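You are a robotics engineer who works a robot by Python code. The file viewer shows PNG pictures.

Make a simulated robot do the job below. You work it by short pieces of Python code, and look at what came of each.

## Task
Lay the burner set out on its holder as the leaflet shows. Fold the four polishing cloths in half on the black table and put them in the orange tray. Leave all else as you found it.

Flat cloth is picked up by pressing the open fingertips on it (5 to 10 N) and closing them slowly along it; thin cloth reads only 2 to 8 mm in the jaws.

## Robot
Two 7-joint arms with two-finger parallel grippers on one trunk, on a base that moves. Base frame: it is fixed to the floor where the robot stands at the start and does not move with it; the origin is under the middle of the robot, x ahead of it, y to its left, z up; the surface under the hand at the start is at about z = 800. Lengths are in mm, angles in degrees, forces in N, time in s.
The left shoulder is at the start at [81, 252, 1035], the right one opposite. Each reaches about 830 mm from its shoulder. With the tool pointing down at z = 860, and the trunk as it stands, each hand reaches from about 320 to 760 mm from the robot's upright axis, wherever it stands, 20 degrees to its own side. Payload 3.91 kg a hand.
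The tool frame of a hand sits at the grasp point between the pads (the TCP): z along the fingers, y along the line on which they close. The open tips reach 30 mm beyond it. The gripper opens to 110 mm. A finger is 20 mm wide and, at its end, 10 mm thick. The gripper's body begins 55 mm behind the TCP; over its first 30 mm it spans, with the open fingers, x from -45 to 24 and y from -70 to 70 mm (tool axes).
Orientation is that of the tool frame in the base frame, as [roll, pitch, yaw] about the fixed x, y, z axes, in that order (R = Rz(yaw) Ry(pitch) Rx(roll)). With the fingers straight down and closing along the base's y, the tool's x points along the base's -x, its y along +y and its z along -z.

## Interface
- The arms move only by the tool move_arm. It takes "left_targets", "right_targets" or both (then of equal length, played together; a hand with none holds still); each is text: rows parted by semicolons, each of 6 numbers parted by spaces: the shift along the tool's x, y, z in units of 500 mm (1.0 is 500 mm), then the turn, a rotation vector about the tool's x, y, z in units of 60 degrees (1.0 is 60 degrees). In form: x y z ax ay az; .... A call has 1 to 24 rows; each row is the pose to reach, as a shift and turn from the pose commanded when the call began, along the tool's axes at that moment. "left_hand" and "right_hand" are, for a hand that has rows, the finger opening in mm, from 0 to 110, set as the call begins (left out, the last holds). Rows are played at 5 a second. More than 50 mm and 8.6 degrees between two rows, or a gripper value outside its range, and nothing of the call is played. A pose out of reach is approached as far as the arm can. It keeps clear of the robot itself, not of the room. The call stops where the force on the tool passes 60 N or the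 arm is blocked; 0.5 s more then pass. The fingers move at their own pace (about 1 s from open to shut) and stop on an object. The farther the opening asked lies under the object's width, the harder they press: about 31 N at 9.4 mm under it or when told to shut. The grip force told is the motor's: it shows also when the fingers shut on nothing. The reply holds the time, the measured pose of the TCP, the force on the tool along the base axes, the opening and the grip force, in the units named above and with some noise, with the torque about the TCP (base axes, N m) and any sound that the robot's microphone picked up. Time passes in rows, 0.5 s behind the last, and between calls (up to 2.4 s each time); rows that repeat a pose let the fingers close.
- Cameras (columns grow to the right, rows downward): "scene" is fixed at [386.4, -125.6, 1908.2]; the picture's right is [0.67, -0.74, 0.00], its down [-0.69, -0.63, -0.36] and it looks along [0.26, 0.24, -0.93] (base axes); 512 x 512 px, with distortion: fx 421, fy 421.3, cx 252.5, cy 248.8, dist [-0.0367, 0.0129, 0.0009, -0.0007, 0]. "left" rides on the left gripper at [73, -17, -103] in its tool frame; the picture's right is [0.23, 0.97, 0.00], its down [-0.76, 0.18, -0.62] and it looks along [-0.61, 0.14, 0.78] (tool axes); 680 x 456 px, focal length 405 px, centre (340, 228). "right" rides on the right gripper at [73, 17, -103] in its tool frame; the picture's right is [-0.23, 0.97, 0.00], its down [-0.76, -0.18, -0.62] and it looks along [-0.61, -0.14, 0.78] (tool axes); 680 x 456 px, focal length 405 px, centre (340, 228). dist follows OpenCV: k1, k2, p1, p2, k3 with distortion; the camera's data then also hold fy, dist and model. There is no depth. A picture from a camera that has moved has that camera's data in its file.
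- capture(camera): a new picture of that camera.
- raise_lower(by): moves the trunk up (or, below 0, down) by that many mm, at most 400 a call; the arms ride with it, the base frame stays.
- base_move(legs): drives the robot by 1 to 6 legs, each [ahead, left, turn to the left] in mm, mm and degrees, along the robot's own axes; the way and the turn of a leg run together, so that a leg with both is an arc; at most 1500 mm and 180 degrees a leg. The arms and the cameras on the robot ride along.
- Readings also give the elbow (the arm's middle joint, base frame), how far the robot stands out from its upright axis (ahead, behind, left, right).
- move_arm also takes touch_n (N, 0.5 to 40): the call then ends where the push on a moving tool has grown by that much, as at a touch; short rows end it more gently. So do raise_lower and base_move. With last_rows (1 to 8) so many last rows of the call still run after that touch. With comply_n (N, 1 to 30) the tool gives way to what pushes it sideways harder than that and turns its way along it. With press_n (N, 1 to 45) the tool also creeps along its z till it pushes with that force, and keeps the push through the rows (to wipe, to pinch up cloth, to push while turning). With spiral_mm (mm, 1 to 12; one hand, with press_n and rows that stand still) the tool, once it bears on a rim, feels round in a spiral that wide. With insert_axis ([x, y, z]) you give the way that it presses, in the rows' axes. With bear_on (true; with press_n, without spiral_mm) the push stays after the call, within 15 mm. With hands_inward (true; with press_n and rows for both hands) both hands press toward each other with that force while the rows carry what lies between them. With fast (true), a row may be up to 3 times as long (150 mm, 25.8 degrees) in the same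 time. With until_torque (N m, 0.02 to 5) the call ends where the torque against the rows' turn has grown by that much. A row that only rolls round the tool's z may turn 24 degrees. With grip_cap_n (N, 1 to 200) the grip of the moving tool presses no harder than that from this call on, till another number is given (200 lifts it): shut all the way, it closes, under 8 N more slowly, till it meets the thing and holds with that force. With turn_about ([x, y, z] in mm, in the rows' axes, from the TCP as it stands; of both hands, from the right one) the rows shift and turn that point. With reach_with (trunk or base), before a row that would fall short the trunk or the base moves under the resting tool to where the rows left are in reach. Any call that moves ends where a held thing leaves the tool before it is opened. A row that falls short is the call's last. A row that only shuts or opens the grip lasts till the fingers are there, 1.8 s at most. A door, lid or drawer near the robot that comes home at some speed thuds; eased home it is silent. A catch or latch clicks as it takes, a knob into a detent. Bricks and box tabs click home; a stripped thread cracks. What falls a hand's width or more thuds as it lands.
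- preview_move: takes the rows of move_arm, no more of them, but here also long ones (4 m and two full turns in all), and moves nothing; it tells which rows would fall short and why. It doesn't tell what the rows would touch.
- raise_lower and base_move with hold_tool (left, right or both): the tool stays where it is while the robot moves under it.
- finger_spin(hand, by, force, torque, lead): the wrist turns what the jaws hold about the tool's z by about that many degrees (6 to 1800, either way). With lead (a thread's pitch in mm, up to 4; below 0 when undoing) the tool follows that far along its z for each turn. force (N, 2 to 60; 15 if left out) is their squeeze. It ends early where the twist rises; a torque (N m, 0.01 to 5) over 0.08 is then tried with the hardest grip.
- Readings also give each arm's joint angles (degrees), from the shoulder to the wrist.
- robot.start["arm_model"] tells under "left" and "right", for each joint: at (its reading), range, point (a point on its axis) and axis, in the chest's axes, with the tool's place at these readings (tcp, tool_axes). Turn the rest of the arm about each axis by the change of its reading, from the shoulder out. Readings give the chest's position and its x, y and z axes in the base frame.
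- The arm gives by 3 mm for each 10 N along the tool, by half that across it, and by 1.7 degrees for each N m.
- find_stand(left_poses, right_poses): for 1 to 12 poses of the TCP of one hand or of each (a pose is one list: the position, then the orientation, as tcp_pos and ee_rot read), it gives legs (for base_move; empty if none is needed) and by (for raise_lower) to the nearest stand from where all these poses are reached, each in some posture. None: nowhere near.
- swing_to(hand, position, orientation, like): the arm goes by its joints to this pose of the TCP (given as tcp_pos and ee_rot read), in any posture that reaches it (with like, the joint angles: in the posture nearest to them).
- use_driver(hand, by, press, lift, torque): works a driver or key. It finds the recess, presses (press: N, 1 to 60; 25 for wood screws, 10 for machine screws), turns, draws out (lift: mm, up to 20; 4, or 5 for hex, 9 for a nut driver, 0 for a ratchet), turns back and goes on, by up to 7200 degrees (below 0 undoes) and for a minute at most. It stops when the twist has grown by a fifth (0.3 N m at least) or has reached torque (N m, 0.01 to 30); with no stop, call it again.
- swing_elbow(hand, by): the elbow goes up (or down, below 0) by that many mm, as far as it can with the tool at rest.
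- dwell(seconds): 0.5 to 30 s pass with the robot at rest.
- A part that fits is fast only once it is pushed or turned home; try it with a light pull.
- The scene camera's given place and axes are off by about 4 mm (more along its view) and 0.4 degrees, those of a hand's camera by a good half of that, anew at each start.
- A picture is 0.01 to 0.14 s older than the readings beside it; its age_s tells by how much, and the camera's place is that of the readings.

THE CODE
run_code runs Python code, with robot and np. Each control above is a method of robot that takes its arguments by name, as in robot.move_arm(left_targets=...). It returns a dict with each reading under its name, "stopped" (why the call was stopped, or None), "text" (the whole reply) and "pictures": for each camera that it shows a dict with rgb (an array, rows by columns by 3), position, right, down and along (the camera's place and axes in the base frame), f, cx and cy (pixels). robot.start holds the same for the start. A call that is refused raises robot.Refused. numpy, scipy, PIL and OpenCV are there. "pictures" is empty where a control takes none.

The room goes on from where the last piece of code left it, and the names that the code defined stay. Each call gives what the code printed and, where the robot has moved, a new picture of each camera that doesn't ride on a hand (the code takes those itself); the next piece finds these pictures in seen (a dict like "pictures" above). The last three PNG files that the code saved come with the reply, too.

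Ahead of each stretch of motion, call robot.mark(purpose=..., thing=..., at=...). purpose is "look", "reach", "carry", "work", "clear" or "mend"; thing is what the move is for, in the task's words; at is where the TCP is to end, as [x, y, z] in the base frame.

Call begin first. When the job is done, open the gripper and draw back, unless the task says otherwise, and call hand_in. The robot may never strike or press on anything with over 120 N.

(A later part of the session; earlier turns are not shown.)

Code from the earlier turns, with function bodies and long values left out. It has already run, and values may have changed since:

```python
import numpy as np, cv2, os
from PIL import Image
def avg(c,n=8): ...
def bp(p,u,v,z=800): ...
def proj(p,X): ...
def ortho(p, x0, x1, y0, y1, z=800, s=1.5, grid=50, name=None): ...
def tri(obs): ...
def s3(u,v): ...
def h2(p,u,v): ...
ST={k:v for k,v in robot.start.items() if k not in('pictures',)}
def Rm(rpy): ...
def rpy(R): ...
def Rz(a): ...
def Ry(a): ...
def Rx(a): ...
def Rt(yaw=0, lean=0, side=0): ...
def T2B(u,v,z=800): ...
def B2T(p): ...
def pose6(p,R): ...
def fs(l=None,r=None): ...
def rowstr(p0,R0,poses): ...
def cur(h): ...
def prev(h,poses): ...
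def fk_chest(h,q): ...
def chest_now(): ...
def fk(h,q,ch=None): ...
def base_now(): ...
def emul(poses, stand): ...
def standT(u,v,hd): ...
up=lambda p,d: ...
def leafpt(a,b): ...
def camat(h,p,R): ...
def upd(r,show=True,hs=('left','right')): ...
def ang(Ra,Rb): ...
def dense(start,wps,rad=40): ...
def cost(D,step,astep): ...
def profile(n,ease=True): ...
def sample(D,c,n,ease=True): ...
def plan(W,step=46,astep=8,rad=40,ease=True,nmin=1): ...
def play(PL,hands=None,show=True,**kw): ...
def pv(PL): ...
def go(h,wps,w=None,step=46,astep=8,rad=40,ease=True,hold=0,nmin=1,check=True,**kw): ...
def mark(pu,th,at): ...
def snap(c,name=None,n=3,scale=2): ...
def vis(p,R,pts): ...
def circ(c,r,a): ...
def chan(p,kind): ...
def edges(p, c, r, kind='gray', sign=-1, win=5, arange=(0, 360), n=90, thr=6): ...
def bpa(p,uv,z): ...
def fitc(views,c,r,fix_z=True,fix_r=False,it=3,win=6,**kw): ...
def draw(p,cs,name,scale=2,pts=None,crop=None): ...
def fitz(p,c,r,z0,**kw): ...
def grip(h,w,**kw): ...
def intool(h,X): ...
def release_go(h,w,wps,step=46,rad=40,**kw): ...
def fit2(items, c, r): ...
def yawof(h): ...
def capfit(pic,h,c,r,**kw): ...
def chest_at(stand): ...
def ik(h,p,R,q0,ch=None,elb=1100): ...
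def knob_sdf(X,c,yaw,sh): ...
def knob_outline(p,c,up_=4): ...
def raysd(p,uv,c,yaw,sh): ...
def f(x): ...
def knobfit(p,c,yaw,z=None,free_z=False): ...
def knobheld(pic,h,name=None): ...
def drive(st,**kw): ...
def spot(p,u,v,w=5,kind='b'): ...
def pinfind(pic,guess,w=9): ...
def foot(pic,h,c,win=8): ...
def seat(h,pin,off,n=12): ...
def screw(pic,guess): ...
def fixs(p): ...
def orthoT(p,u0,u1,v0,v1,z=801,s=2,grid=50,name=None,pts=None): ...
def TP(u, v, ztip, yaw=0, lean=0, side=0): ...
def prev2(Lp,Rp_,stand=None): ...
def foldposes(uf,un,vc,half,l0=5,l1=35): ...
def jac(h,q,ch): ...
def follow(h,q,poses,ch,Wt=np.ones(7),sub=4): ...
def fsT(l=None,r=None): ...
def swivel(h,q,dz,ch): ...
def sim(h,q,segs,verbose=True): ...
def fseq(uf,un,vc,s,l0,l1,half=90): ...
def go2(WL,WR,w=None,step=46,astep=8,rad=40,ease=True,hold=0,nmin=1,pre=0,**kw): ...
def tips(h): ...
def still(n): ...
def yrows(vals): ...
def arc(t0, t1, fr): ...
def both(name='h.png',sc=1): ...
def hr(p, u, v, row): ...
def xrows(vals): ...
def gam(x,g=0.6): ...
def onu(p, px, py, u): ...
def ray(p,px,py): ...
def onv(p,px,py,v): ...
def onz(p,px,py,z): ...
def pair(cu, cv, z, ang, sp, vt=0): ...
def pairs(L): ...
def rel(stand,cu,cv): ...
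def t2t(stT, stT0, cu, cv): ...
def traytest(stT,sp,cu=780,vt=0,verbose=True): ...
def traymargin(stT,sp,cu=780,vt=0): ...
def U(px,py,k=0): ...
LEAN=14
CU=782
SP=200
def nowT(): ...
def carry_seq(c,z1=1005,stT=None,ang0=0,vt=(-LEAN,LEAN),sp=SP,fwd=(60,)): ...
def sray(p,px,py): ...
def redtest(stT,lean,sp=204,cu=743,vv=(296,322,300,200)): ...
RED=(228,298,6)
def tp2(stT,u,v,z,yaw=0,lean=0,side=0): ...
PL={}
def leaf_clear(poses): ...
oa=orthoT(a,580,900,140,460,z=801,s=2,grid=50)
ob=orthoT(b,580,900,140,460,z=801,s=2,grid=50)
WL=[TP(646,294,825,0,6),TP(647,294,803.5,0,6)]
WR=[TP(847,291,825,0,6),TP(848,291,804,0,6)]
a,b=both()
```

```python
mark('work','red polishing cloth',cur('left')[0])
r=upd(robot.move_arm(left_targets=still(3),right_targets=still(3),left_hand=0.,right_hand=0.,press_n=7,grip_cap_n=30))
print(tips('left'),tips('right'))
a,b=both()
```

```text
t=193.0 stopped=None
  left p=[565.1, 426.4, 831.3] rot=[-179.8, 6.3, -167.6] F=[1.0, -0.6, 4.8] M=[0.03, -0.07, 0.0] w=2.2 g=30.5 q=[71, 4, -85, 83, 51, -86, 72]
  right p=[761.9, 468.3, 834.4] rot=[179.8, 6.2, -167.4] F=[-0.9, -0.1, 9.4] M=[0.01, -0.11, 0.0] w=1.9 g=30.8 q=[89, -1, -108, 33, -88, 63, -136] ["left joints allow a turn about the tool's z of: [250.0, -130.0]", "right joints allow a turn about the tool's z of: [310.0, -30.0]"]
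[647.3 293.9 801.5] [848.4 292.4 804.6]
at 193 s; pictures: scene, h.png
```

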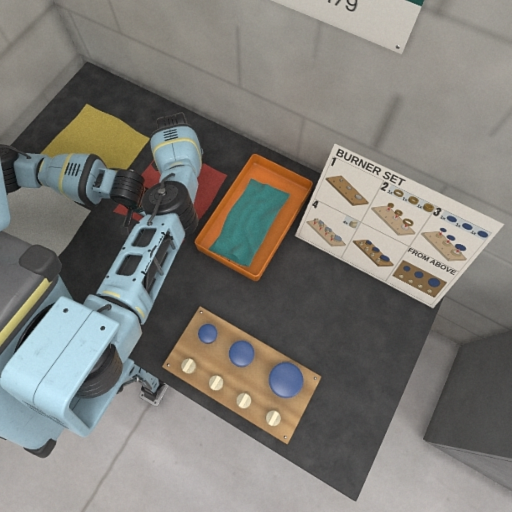

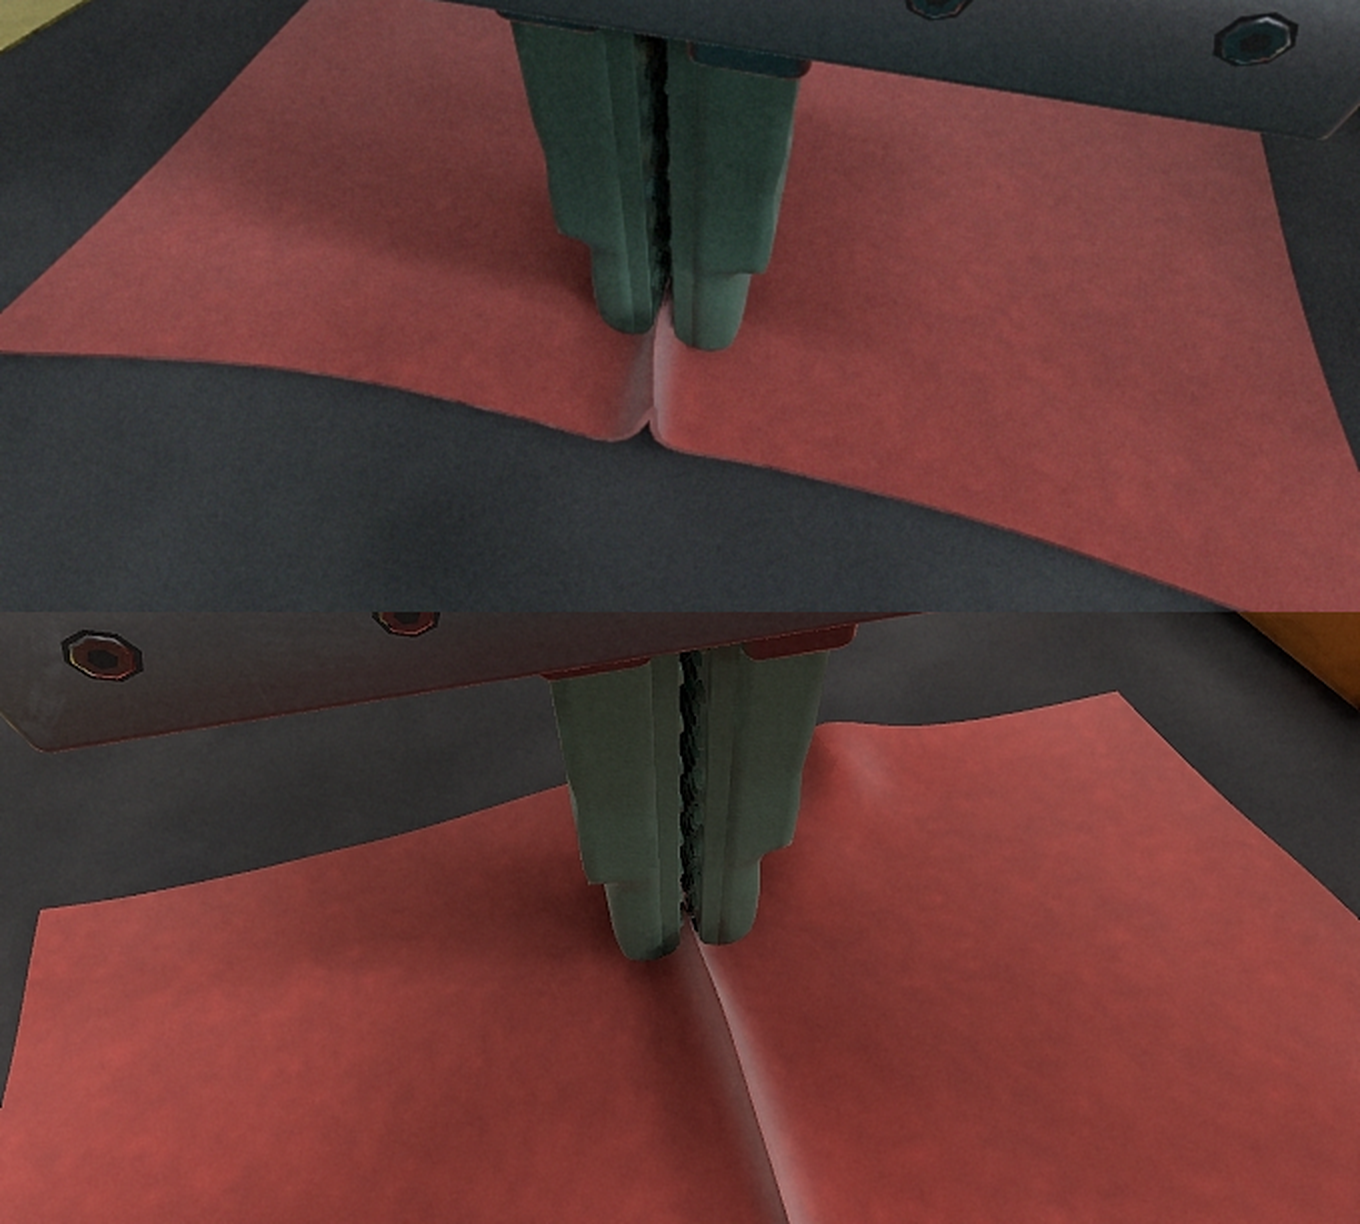

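```python
mark('work','red polishing cloth',T2B(635,200,838))
WL=[TP(647,294,860,0,6),TP(645,304,925,0,6),TP(636,325,952,0,6)]; WR=[TP(848.5,292,863,0,6),TP(847,303,928,0,6),TP(838,325,955,0,6)]
r=go2(WL,WR,step=30,rad=25)
print(tips('left'),tips('right'))
a,b=both()
```

```text
t=195.4 stopped=None
  left p=[549.0, 454.7, 979.3] rot=[179.9, 5.6, -167.6] F=[0.8, 0.2, -0.2] M=[0.03, -0.11, 0.01] w=2.2 g=30.5 q=[82, 10, -77, 101, 64, -101, 78]
  right p=[745.0, 497.3, 980.4] rot=[-179.8, 6.0, -167.5] F=[-1.5, -0.6, 0.0] M=[0.04, 0.0, 0.01] w=1.9 g=30.9 q=[104, 3, -104, 51, -86, 76, -125] ["left joints allow a turn about the tool's z of: [250.0, -100.0]", "right joints allow a turn about the tool's z of: [300.0, -40.0]"]
[637.3 325.1 949.4] [838.1 324.2 950.6]
at 196 s; pictures: scene, h.png
```

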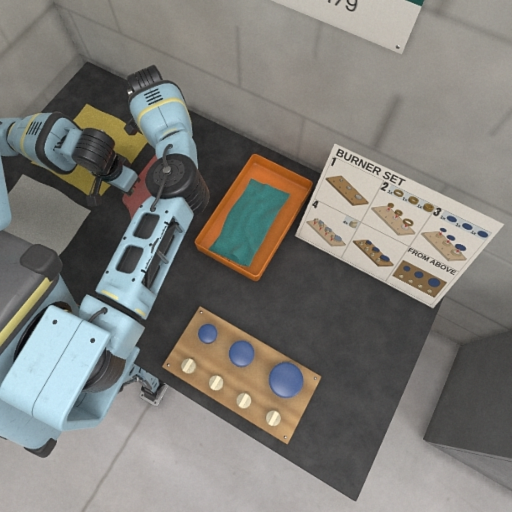

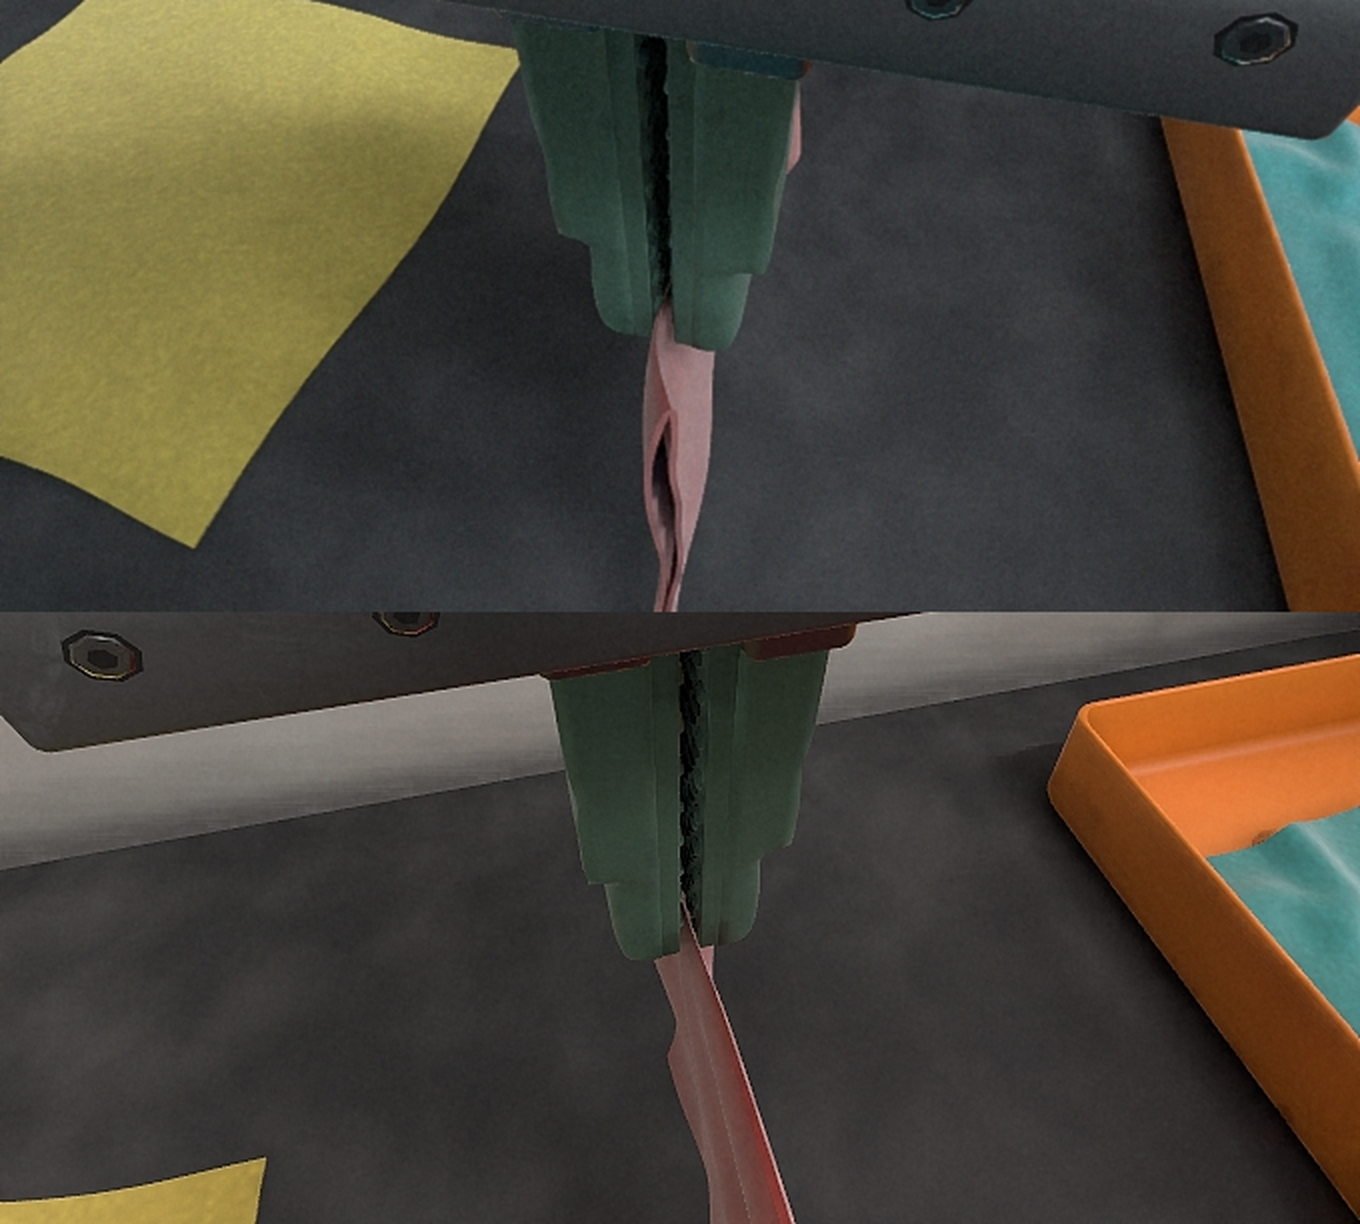

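```python
path=[(321,930),(296,907),(201,813),(192,808.5)]
WL=[TP(637,v,z,0,6) for v,z in path]; WR=[TP(838.5,v,z+3,0,6) for v,z in path]
r=go2(WL,WR,step=22,rad=20)
print(tips('left'),tips('right'))
a,b=both()
```

```text
t=198.6 stopped=None
  left p=[578.1, 324.9, 837.8] rot=[179.7, 6.0, -167.2] F=[0.9, 0.7, 0.3] M=[0.03, -0.04, 0.0] w=2.2 g=30.8 q=[72, -13, -88, 66, 52, -85, 75]
  right p=[774.1, 368.3, 841.7] rot=[179.9, 5.7, -167.5] F=[-0.8, -0.8, 1.6] M=[0.03, -0.02, -0.01] w=1.9 g=31.2 q=[93, 18, -109, 58, -92, 62, -131] ["left joints allow a turn about the tool's z of: [250.0, -100.0]", "right joints allow a turn about the tool's z of: [300.0, -40.0]"]
[637.9 192.2 808. ] [838.4 192.1 811.8]
at 199 s; pictures: scene, h.png
```

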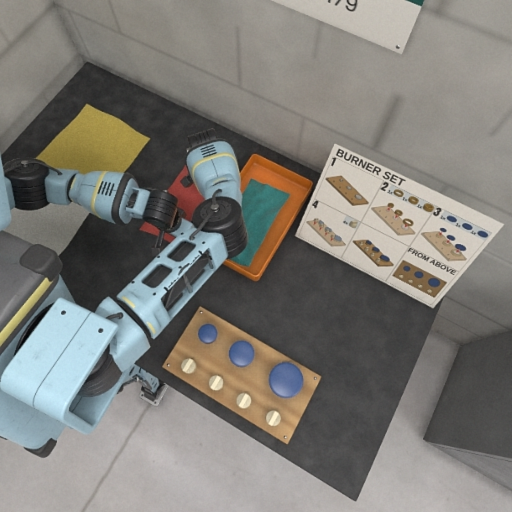

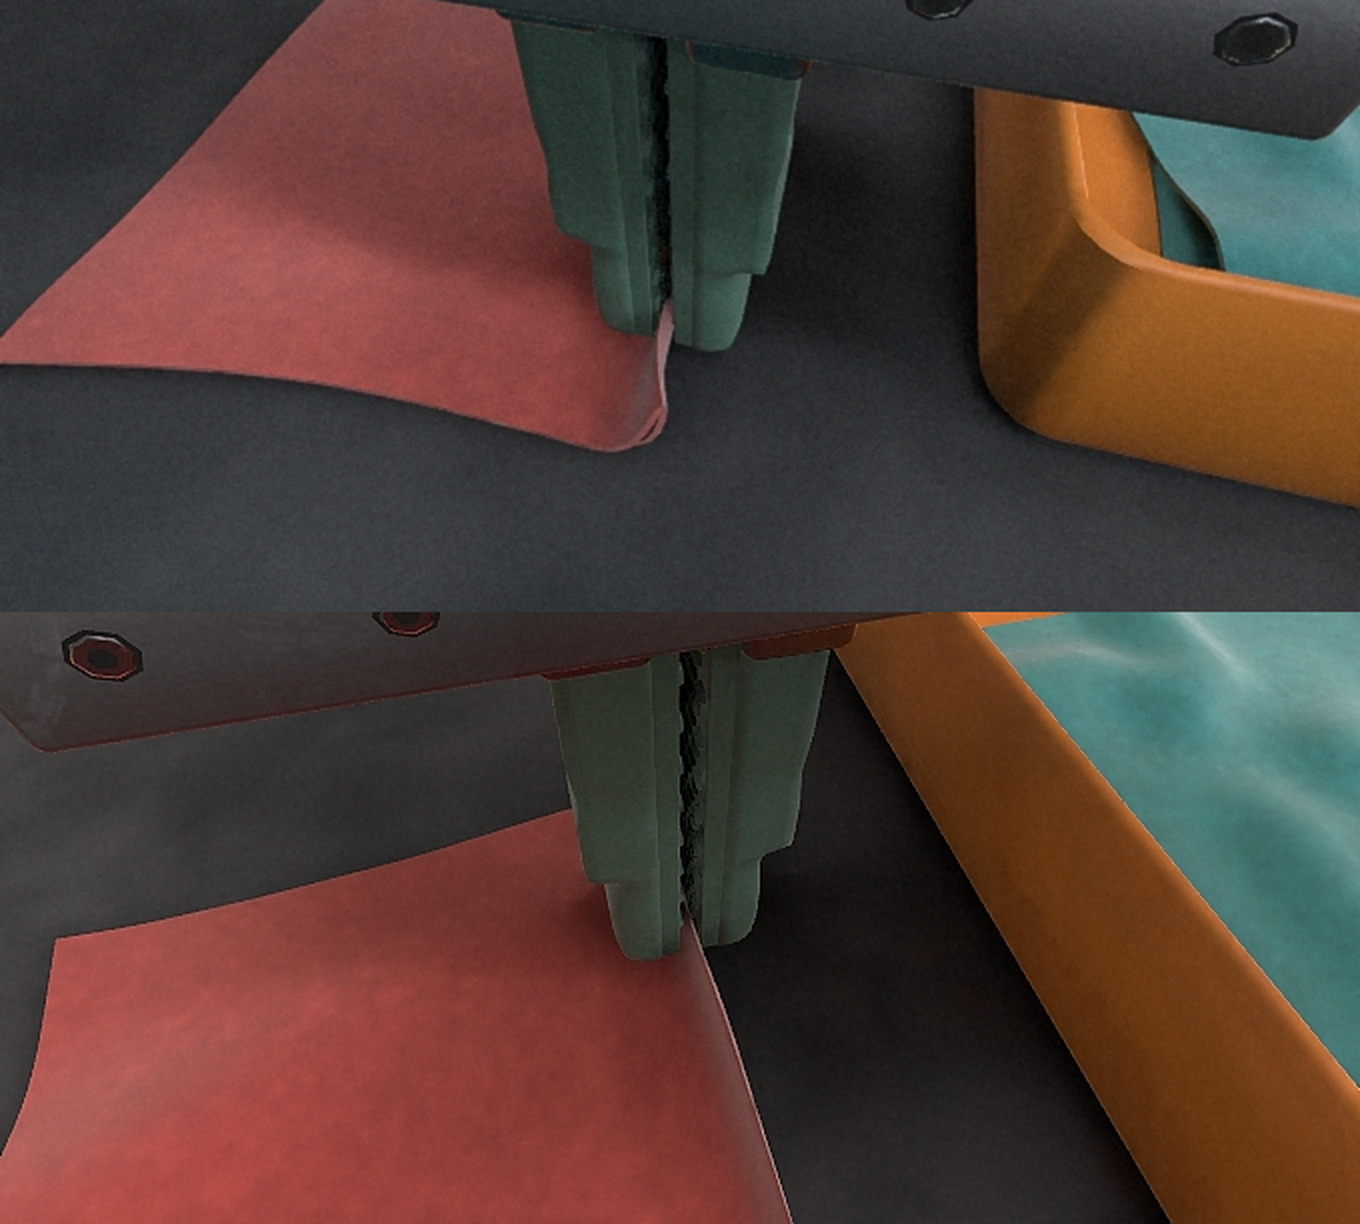

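```python
mark('clear','red polishing cloth',T2B(631,192,838))
WL=[TP(638,192,808.5,0,LEAN)]; WR=[TP(838.5,192,811.5,0,LEAN)]
r=go2(WL,WR,w=22,step=20,astep=5,pre=1,ease=False)
print(tips('left'),tips('right'))
a,b=both()
```

```text
t=200.5 stopped=None
  left p=[573.9, 323.8, 836.9] rot=[-179.7, 14.2, -167.4] F=[-0.5, 0.1, 0.0] M=[-0.01, -0.06, -0.01] w=22.0 g=0.1 q=[72, -11, -91, 73, 44, -83, 81]
  right p=[769.9, 367.1, 840.0] rot=[179.8, 14.0, -167.6] F=[-0.2, -0.4, 0.0] M=[0.06, -0.03, 0.03] w=22.0 g=0.1 q=[95, 22, -114, 68, -102, 54, -118] ["left joints allow a turn about the tool's z of: [240.0, -100.0]", "right joints allow a turn about the tool's z of: [300.0, -50.0]"]
[637.7 191.8 807.8] [838.4 191.9 810.9]
at 200 s; pictures: scene, h.png
```

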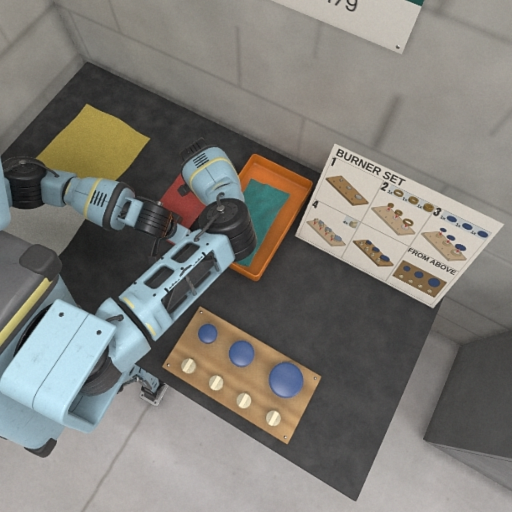

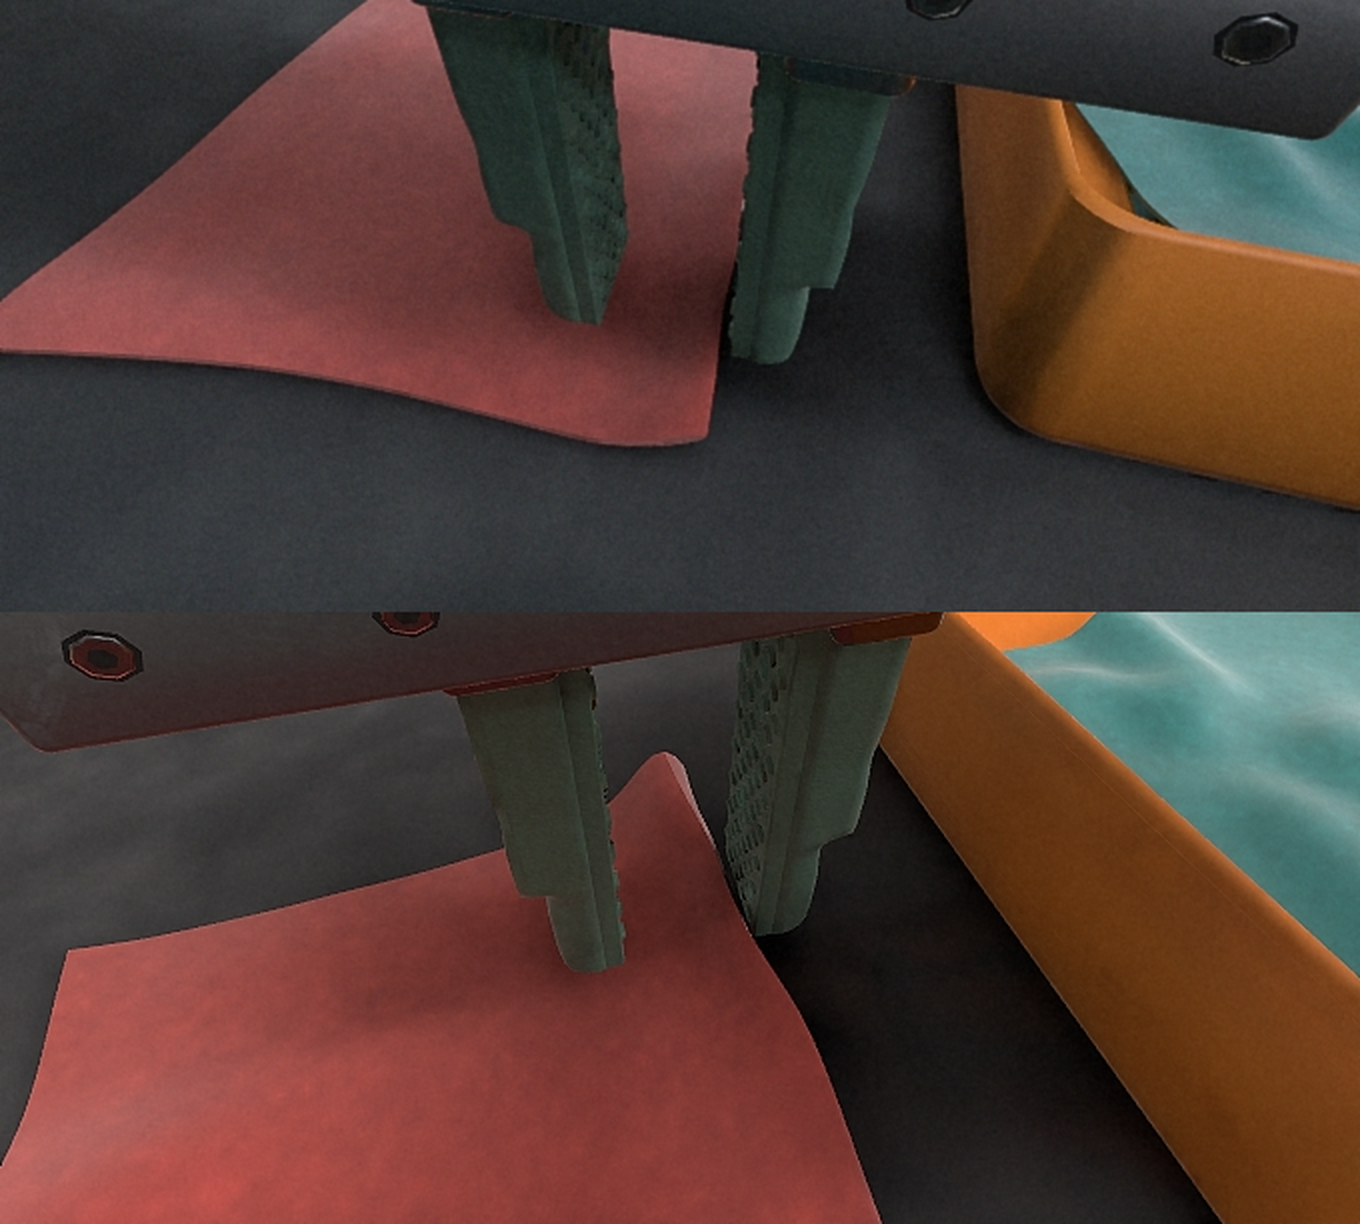

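```python
mark('reach','red polishing cloth',T2B(631,197,835))
PL={'left':[TP(638,194,805.5,0,LEAN),TP(638,197,805.5,0,LEAN),TP(638,197,805.5,0,LEAN)],'right':[TP(838.5,194,808.7,0,LEAN),TP(838.5,197,808.7,0,LEAN),TP(838.5,197,808.7,0,LEAN)]}
r=play(PL,{'left':0,'right':0},grip_cap_n=30)
print(tips('left'),tips('right'))
a,b=both()
```

```text
t=201.2 stopped=None
  left p=[572.9, 328.4, 835.6] rot=[179.9, 13.9, -167.5] F=[0.0, -0.5, 0.4] M=[-0.03, -0.03, 0.0] w=1.9 g=30.9 q=[72, -10, -91, 74, 44, -84, 81]
  right p=[768.8, 371.9, 838.3] rot=[-179.7, 14.3, -167.4] F=[0.1, -1.4, 1.8] M=[0.03, -0.03, 0.01] w=1.9 g=31.2 q=[95, 21, -114, 68, -102, 54, -118] ["left joints allow a turn about the tool's z of: [250.0, -100.0]", "right joints allow a turn about the tool's z of: [300.0, -50.0]"]
[637.6 196.7 806.5] [838.5 196.5 809.2]
at 201 s; pictures: scene, h.png
```

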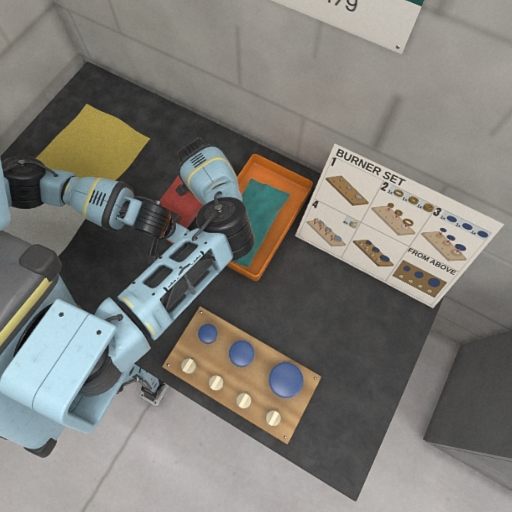

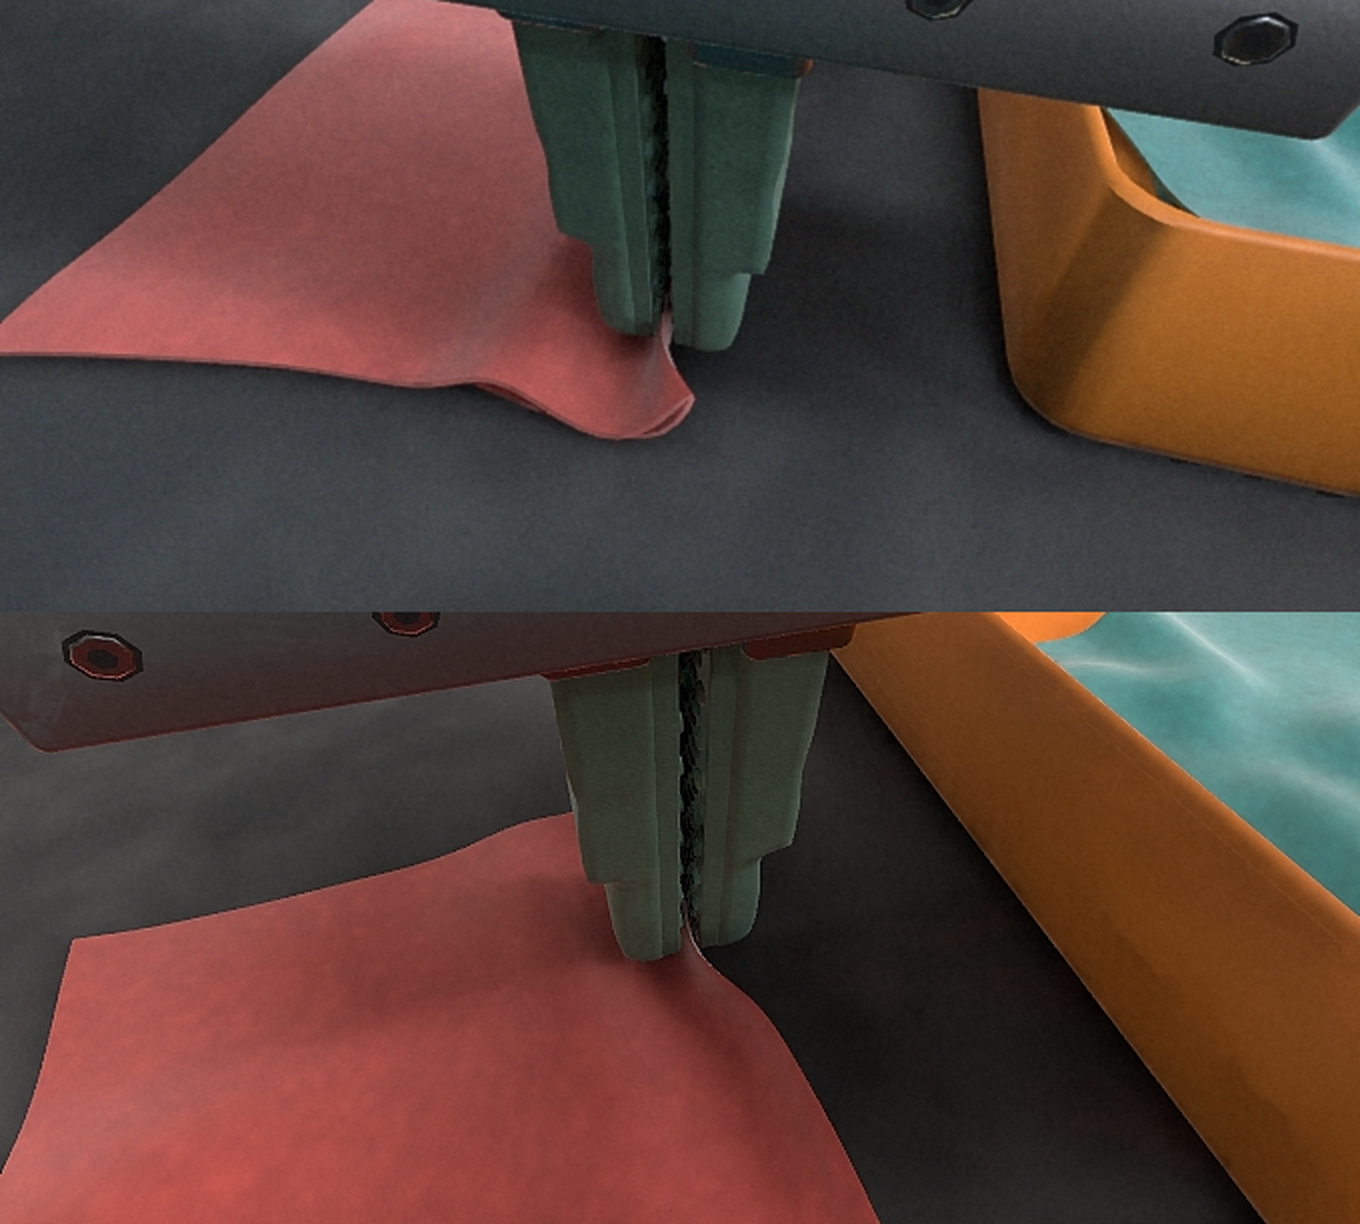

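```python
TRAY=(224,68,6)
mark('carry','red polishing cloth',T2B(675,0,848))
WL=[TP(638,245,865,0,LEAN),TP(645,305,945,0,LEAN),tp2(TRAY,CU-100,112,992,0,LEAN)]
WR=[TP(838.5,245,868,0,LEAN),TP(845.5,305,948,0,LEAN),tp2(TRAY,CU+100.5,112,995,0,LEAN)]
r=go2(WL,WR,step=32,rad=30)
print(tips('left'),tips('right'))
a,b=both()
```

```text
t=203.7 stopped=None
  left p=[586.8, 484.5, 1021.1] rot=[179.9, 14.0, -167.6] F=[-0.5, -0.2, -0.1] M=[0.01, -0.06, 0.01] w=1.9 g=31.1 q=[88, 13, -75, 101, 62, -100, 75]
  right p=[782.3, 528.3, 1023.0] rot=[-179.8, 13.8, -167.4] F=[-0.2, -0.6, 0.1] M=[0.1, -0.01, 0.01] w=1.9 g=30.8 q=[106, -5, -103, 37, -89, 74, -131] ["left joints allow a turn about the tool's z of: [250.0, -110.0]", "right joints allow a turn about the tool's z of: [300.0, -40.0]"]
[685. 346. 992.] [885.3 346.4 993.9]
at 204 s; pictures: scene, h.png
```

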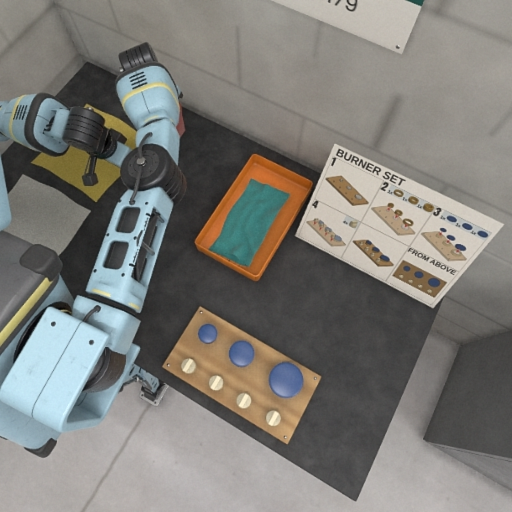

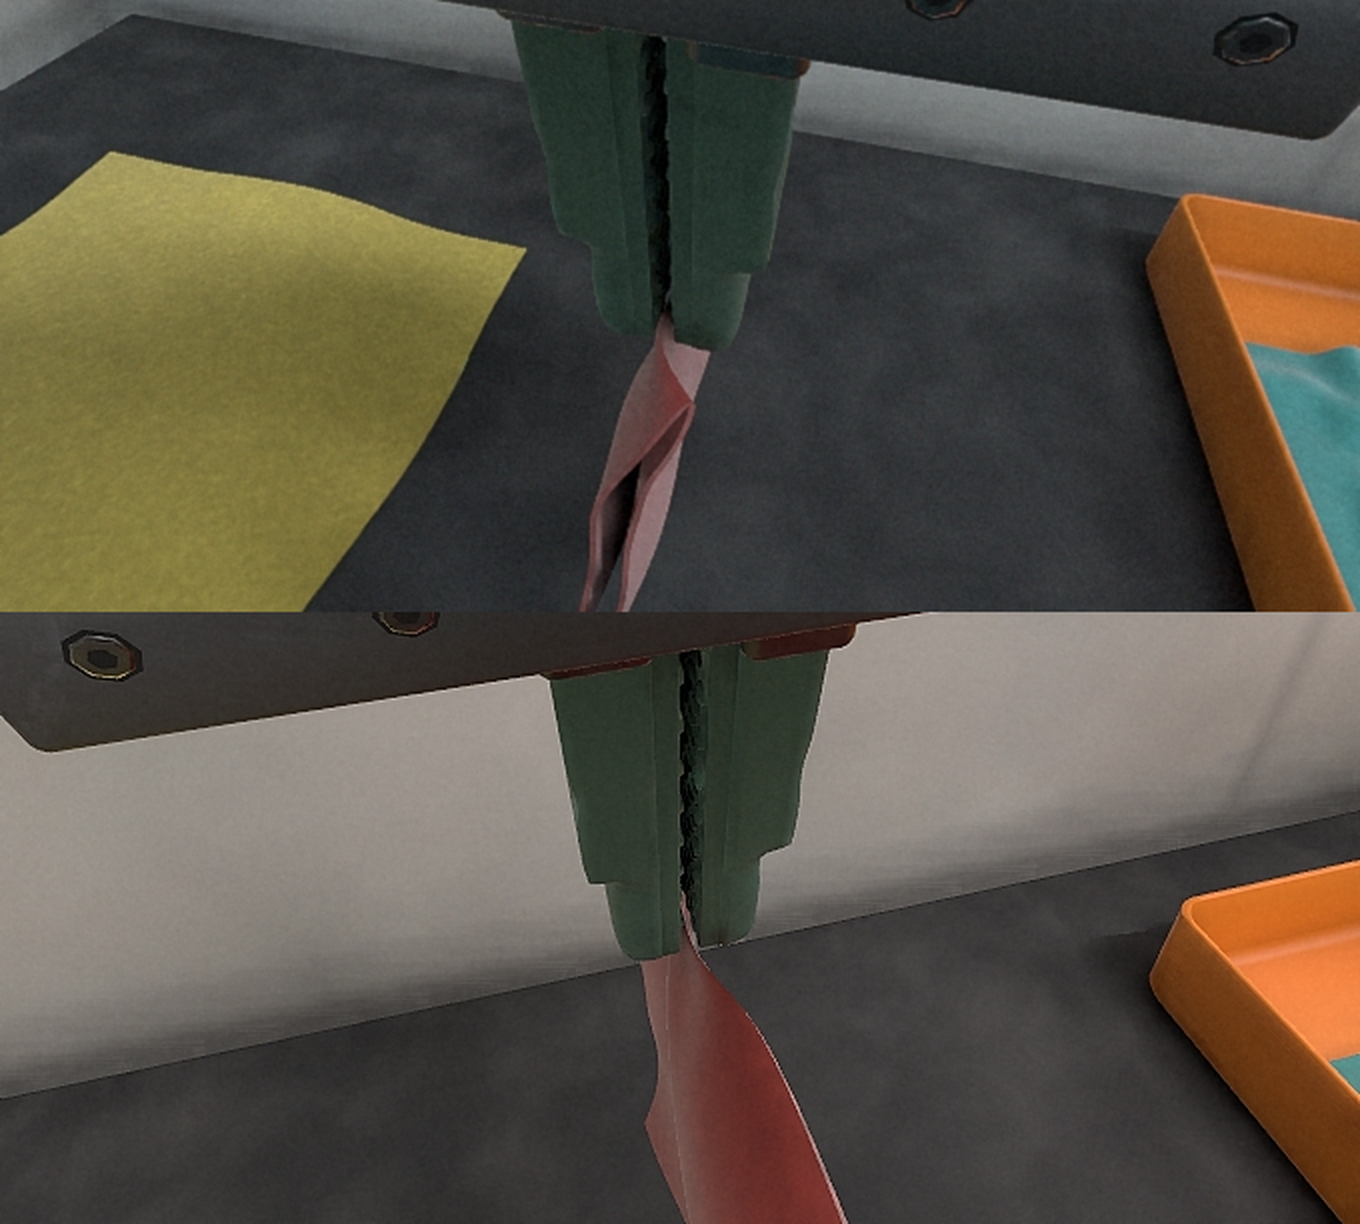

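```python
r=drive(standT(*TRAY))
print(tips('left'),tips('right'),nowT())
a,b=both()
```

```text
t=208.5 stopped=None
  left p=[635.6, 253.9, 1021.0] rot=[179.9, 14.0, -167.7] F=[-0.2, -0.3, -0.2] M=[0.03, -0.04, 0.01] w=1.9 g=30.7 q=[88, 13, -75, 101, 62, -100, 75]
  right p=[831.6, 297.5, 1023.3] rot=[-179.8, 13.9, -167.5] F=[-0.1, -0.5, -0.2] M=[0.09, -0.01, 0.03] w=1.9 g=30.8 q=[106, -5, -103, 37, -89, 74, -131] 
base [205.3 108.   18.8] [223.8  61.    0. ] chest [212.5, 114.3, 1235.7] out [680.0, 280.0, 360.0, 310.0]
[682.7 110.3 991.9] [883.5 110.4 994.2] (np.float64(223.8), np.float64(61.0), np.float64(6.300000000000001))
at 209 s; pictures: scene, h.png
```

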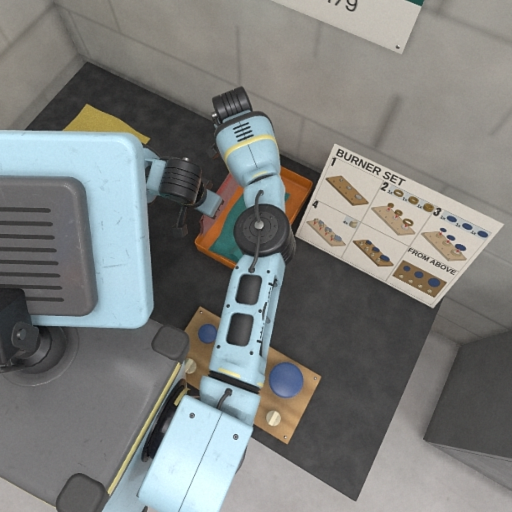

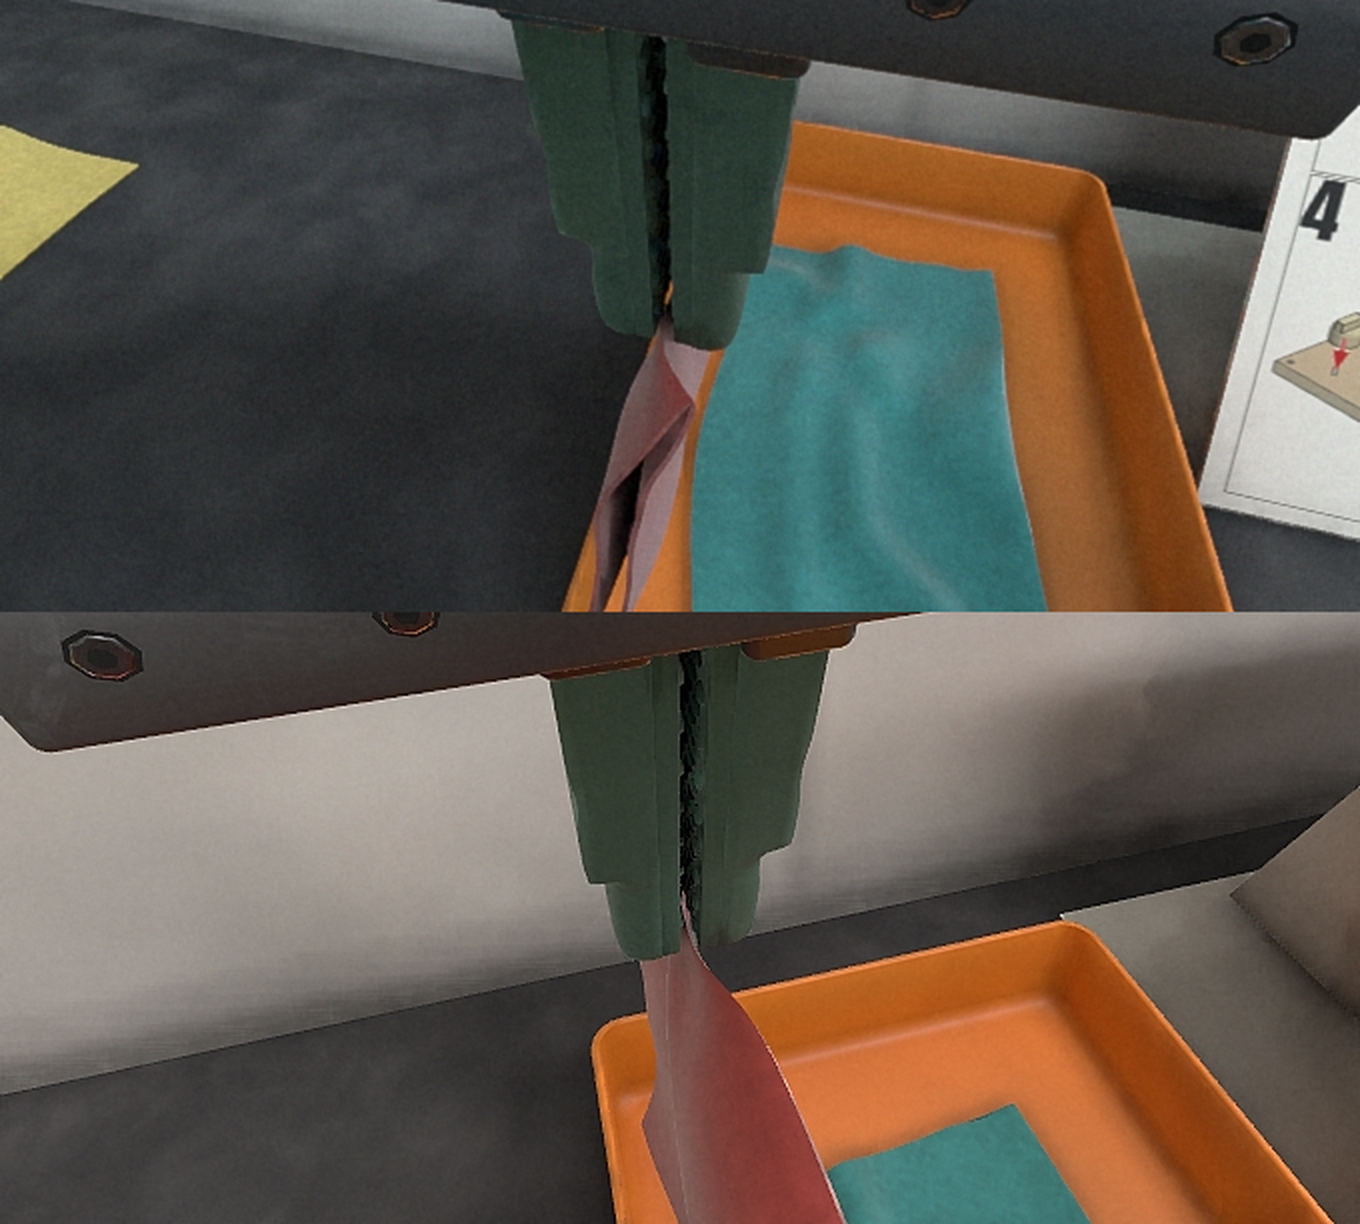

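```python
path=[(110,945),(101,920),(4,824),(-4,817)]
WL=[TP(CU-99,v,z,0,LEAN) for v,z in path]; WR=[TP(CU+102,v,z+3,0,LEAN) for v,z in path]
print(leaf_clear(WR))
r=go2(WL,WR,step=24,rad=22)
print(tips('left'),tips('right'))
a,b=both()
```

```text
16.0
t=213.2 stopped=None
  left p=[660.4, 141.3, 845.8] rot=[-180.0, 14.1, -167.7] F=[-0.4, -0.1, 0.1] M=[0.01, -0.06, 0.01] w=1.9 g=31.2 q=[74, -7, -87, 72, 46, -82, 74]
  right p=[856.5, 185.3, 849.7] rot=[-179.7, 13.9, -167.4] F=[-0.2, 0.1, 0.2] M=[0.04, -0.01, 0.01] w=1.9 g=31.3 q=[92, 9, -108, 45, -96, 58, -132] ["left joints allow a turn about the tool's z of: [260.0, -120.0]", "right joints allow a turn about the tool's z of: [300.0, -40.0]"]
[682.6  -5.  816.7] [883.5  -4.6 820.6]
at 213 s; pictures: scene, h.png
```

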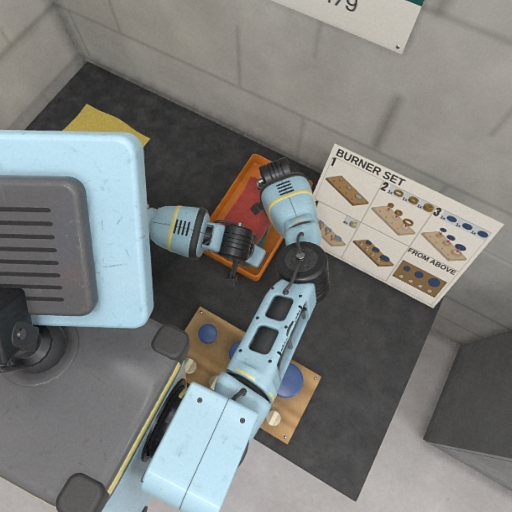

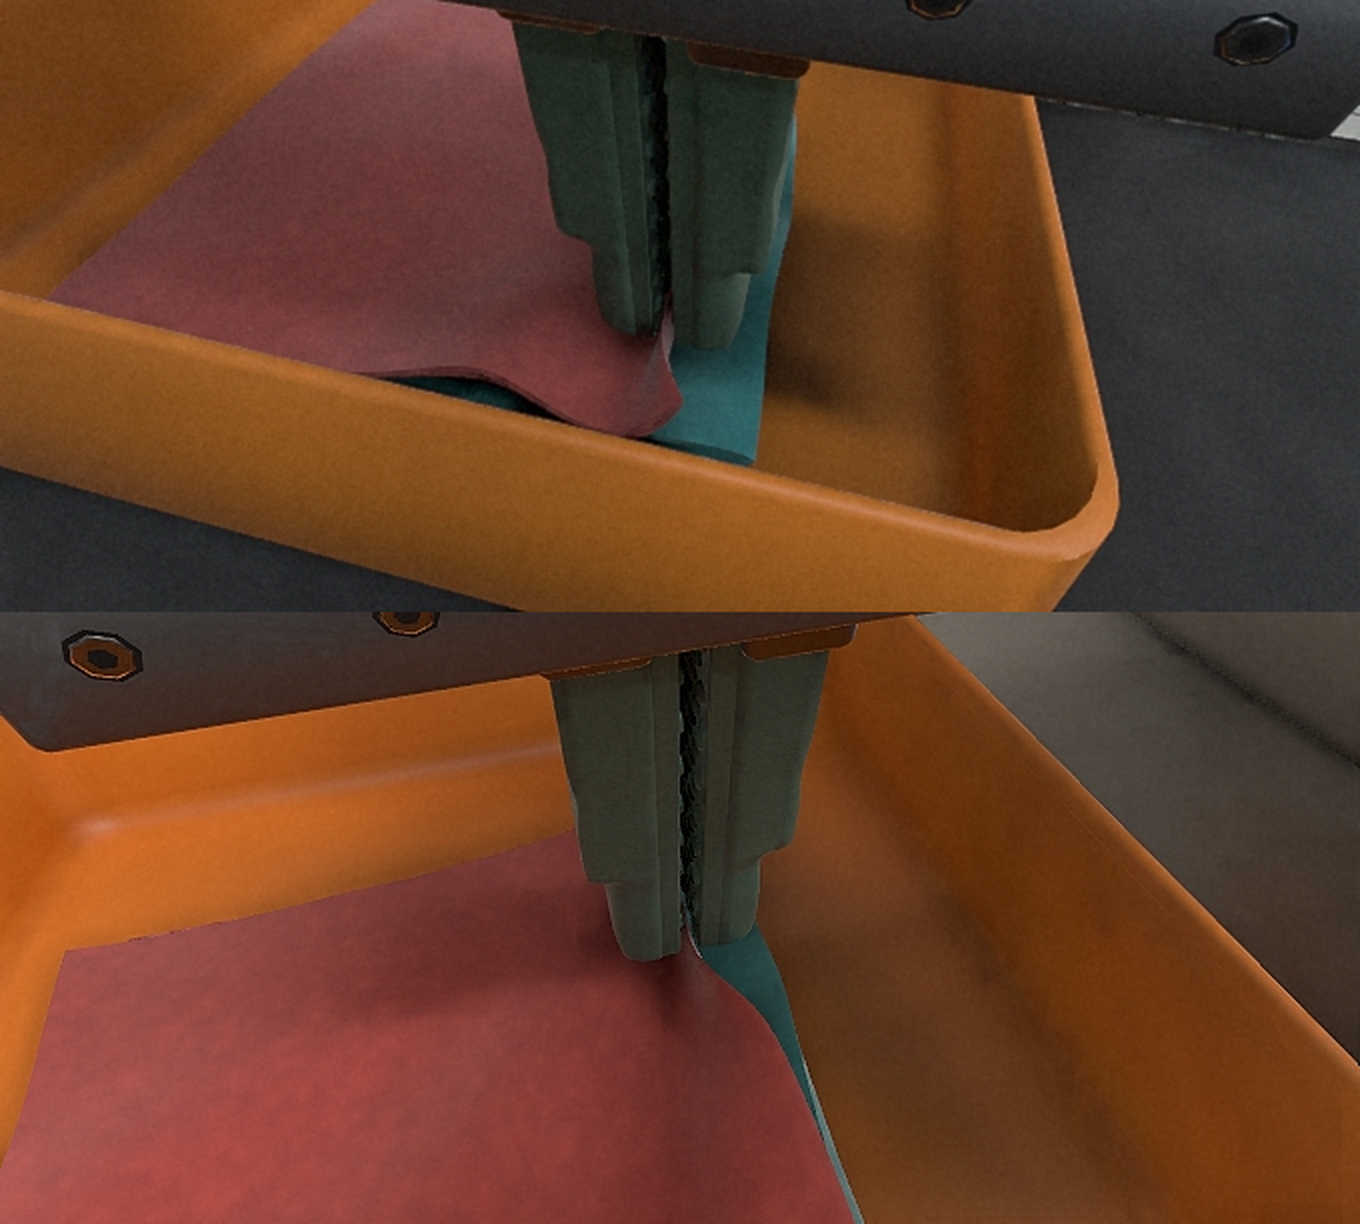

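```python
qL0=np.array(ST['left_joint angles']); qR0=np.array(ST['right_joint angles'])
def pairT(stT,cu,cv,z,ang,sp,vt):
    now=nowT(); return (*t2t(stT,now,cu,cv),z,ang+now[2]-stT[2],sp,vt)
def evalseq(stT,items,pre=None,verbose=False):
    now=nowT(); seq=[(CU,10,900,90,SP,(-LEAN,LEAN))]
    first=pairT(stT,*items[0])
    for s in (0.33,0.66):
        x0=seq[0]; seq.append((x0[0]+(first[0]-x0[0])*s,x0[1]+(first[1]-x0[1])*s,900,90+(first[3]-90)*s,SP,tuple(np.array(x0[5])+(np.array(first[5])-x0[5])*s)))
    seq+=[pairT(stT,*it) for it in items]
    L,R=pairs(seq); t=prev2(L,R)
    fl=follow('left',qL0,L,chest_now())[3:]; fr=follow('right',qR0,R,chest_now())[3:]
    els=np.array([[*t2t(now,stT,*B2T(x[1])[:2]),x[1][2]] for x in fl]); ql=np.array([x[0] for x in fl]); qr=np.array([x[0] for x in fr])
    print(stT,items[0][-1],'elbow v',els[:,1].round(),'L q4min %d q6min %d q2min %d| R q4min %d q5min %d q2min %d'%(ql[:,3].min(),ql[:,5].min(),ql[:,1].min(),qr[:,3].min(),qr[:,4].min(),qr[:,1].min()),t[:100])
    if verbose:
        for x,y,e in zip(ql,qr,els): print('   ',x.round(),e.round(),y.round())
for lean in (0,-8,-14):
  for st in ((228,360,6),(228,400,6),(228,440,6),(215,380,12)):
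    vt=(-lean,lean)
    evalseq(st,[(744,597,880,-2,196,vt),(744,597,802,-2,196,vt),(744,597,950,-2,196,vt)])
```

```text
(228, 360, 6) (0, 0) elbow v [831. 811. 840.] L q4min 68 q6min -88 q2min 35| R q4min 30 q5min -89 q2min -18 every row is in reach
(228, 400, 6) (0, 0) elbow v [854. 835. 863.] L q4min 70 q6min -89 q2min 32| R q4min 47 q5min -90 q2min -7 every row is in reach
(228, 440, 6) (0, 0) elbow v [875. 856. 883.] L q4min 70 q6min -89 q2min 28| R q4min 58 q5min -92 q2min 0 every row is in reach
(215, 380, 12) (0, 0) elbow v [809. 784. 820.] L q4min 54 q6min -89 q2min 20| R q4min 48 q5min -90 q2min -3 every row is in reach
(228, 360, 6) (8, -8) elbow v [819. 800. 828.] L q4min 69 q6min -92 q2min 33| R q4min 44 q5min -88 q2min -9 every row is in reach
(228, 400, 6) (8, -8) elbow v [840. 821. 849.] L q4min 70 q6min -93 q2min 29| R q4min 55 q5min -90 q2min 0 every row is in reach
(228, 440, 6) (8, -8) elbow v [858. 839. 867.] L q4min 70 q6min -93 q2min 24| R q4min 64 q5min -91 q2min 6 every row is in reach
(215, 380, 12) (8, -8) elbow v [797. 772. 808.] L q4min 55 q6min -91 q2min 18| R q4min 56 q5min -90 q2min 3 every row is in reach
(228, 360, 6) (14, -14) elbow v [809. 789. 819.] L q4min 70 q6min -94 q2min 30| R q4min 50 q5min -88 q2min -4 every row is in reach
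(228, 400, 6) (14, -14) elbow v [828. 808. 838.] L q4min 70 q6min -95 q2min 26| R q4min 60 q5min -90 q2min 3 every row is in reach
(228, 440, 6) (14, -14) elbow v [844. 824. 854.] L q4min 69 q6min -96 q2min 22| R q4min 68 q5min -91 q2min 10 every row is in reach
(215, 380, 12) (14, -14) elbow v [786. 761. 798.] L q4min 55 q6min -93 q2min 16| R q4min 61 q5min -90 q2min 7 every row is in reach
at 213 s; pictures: scene
```

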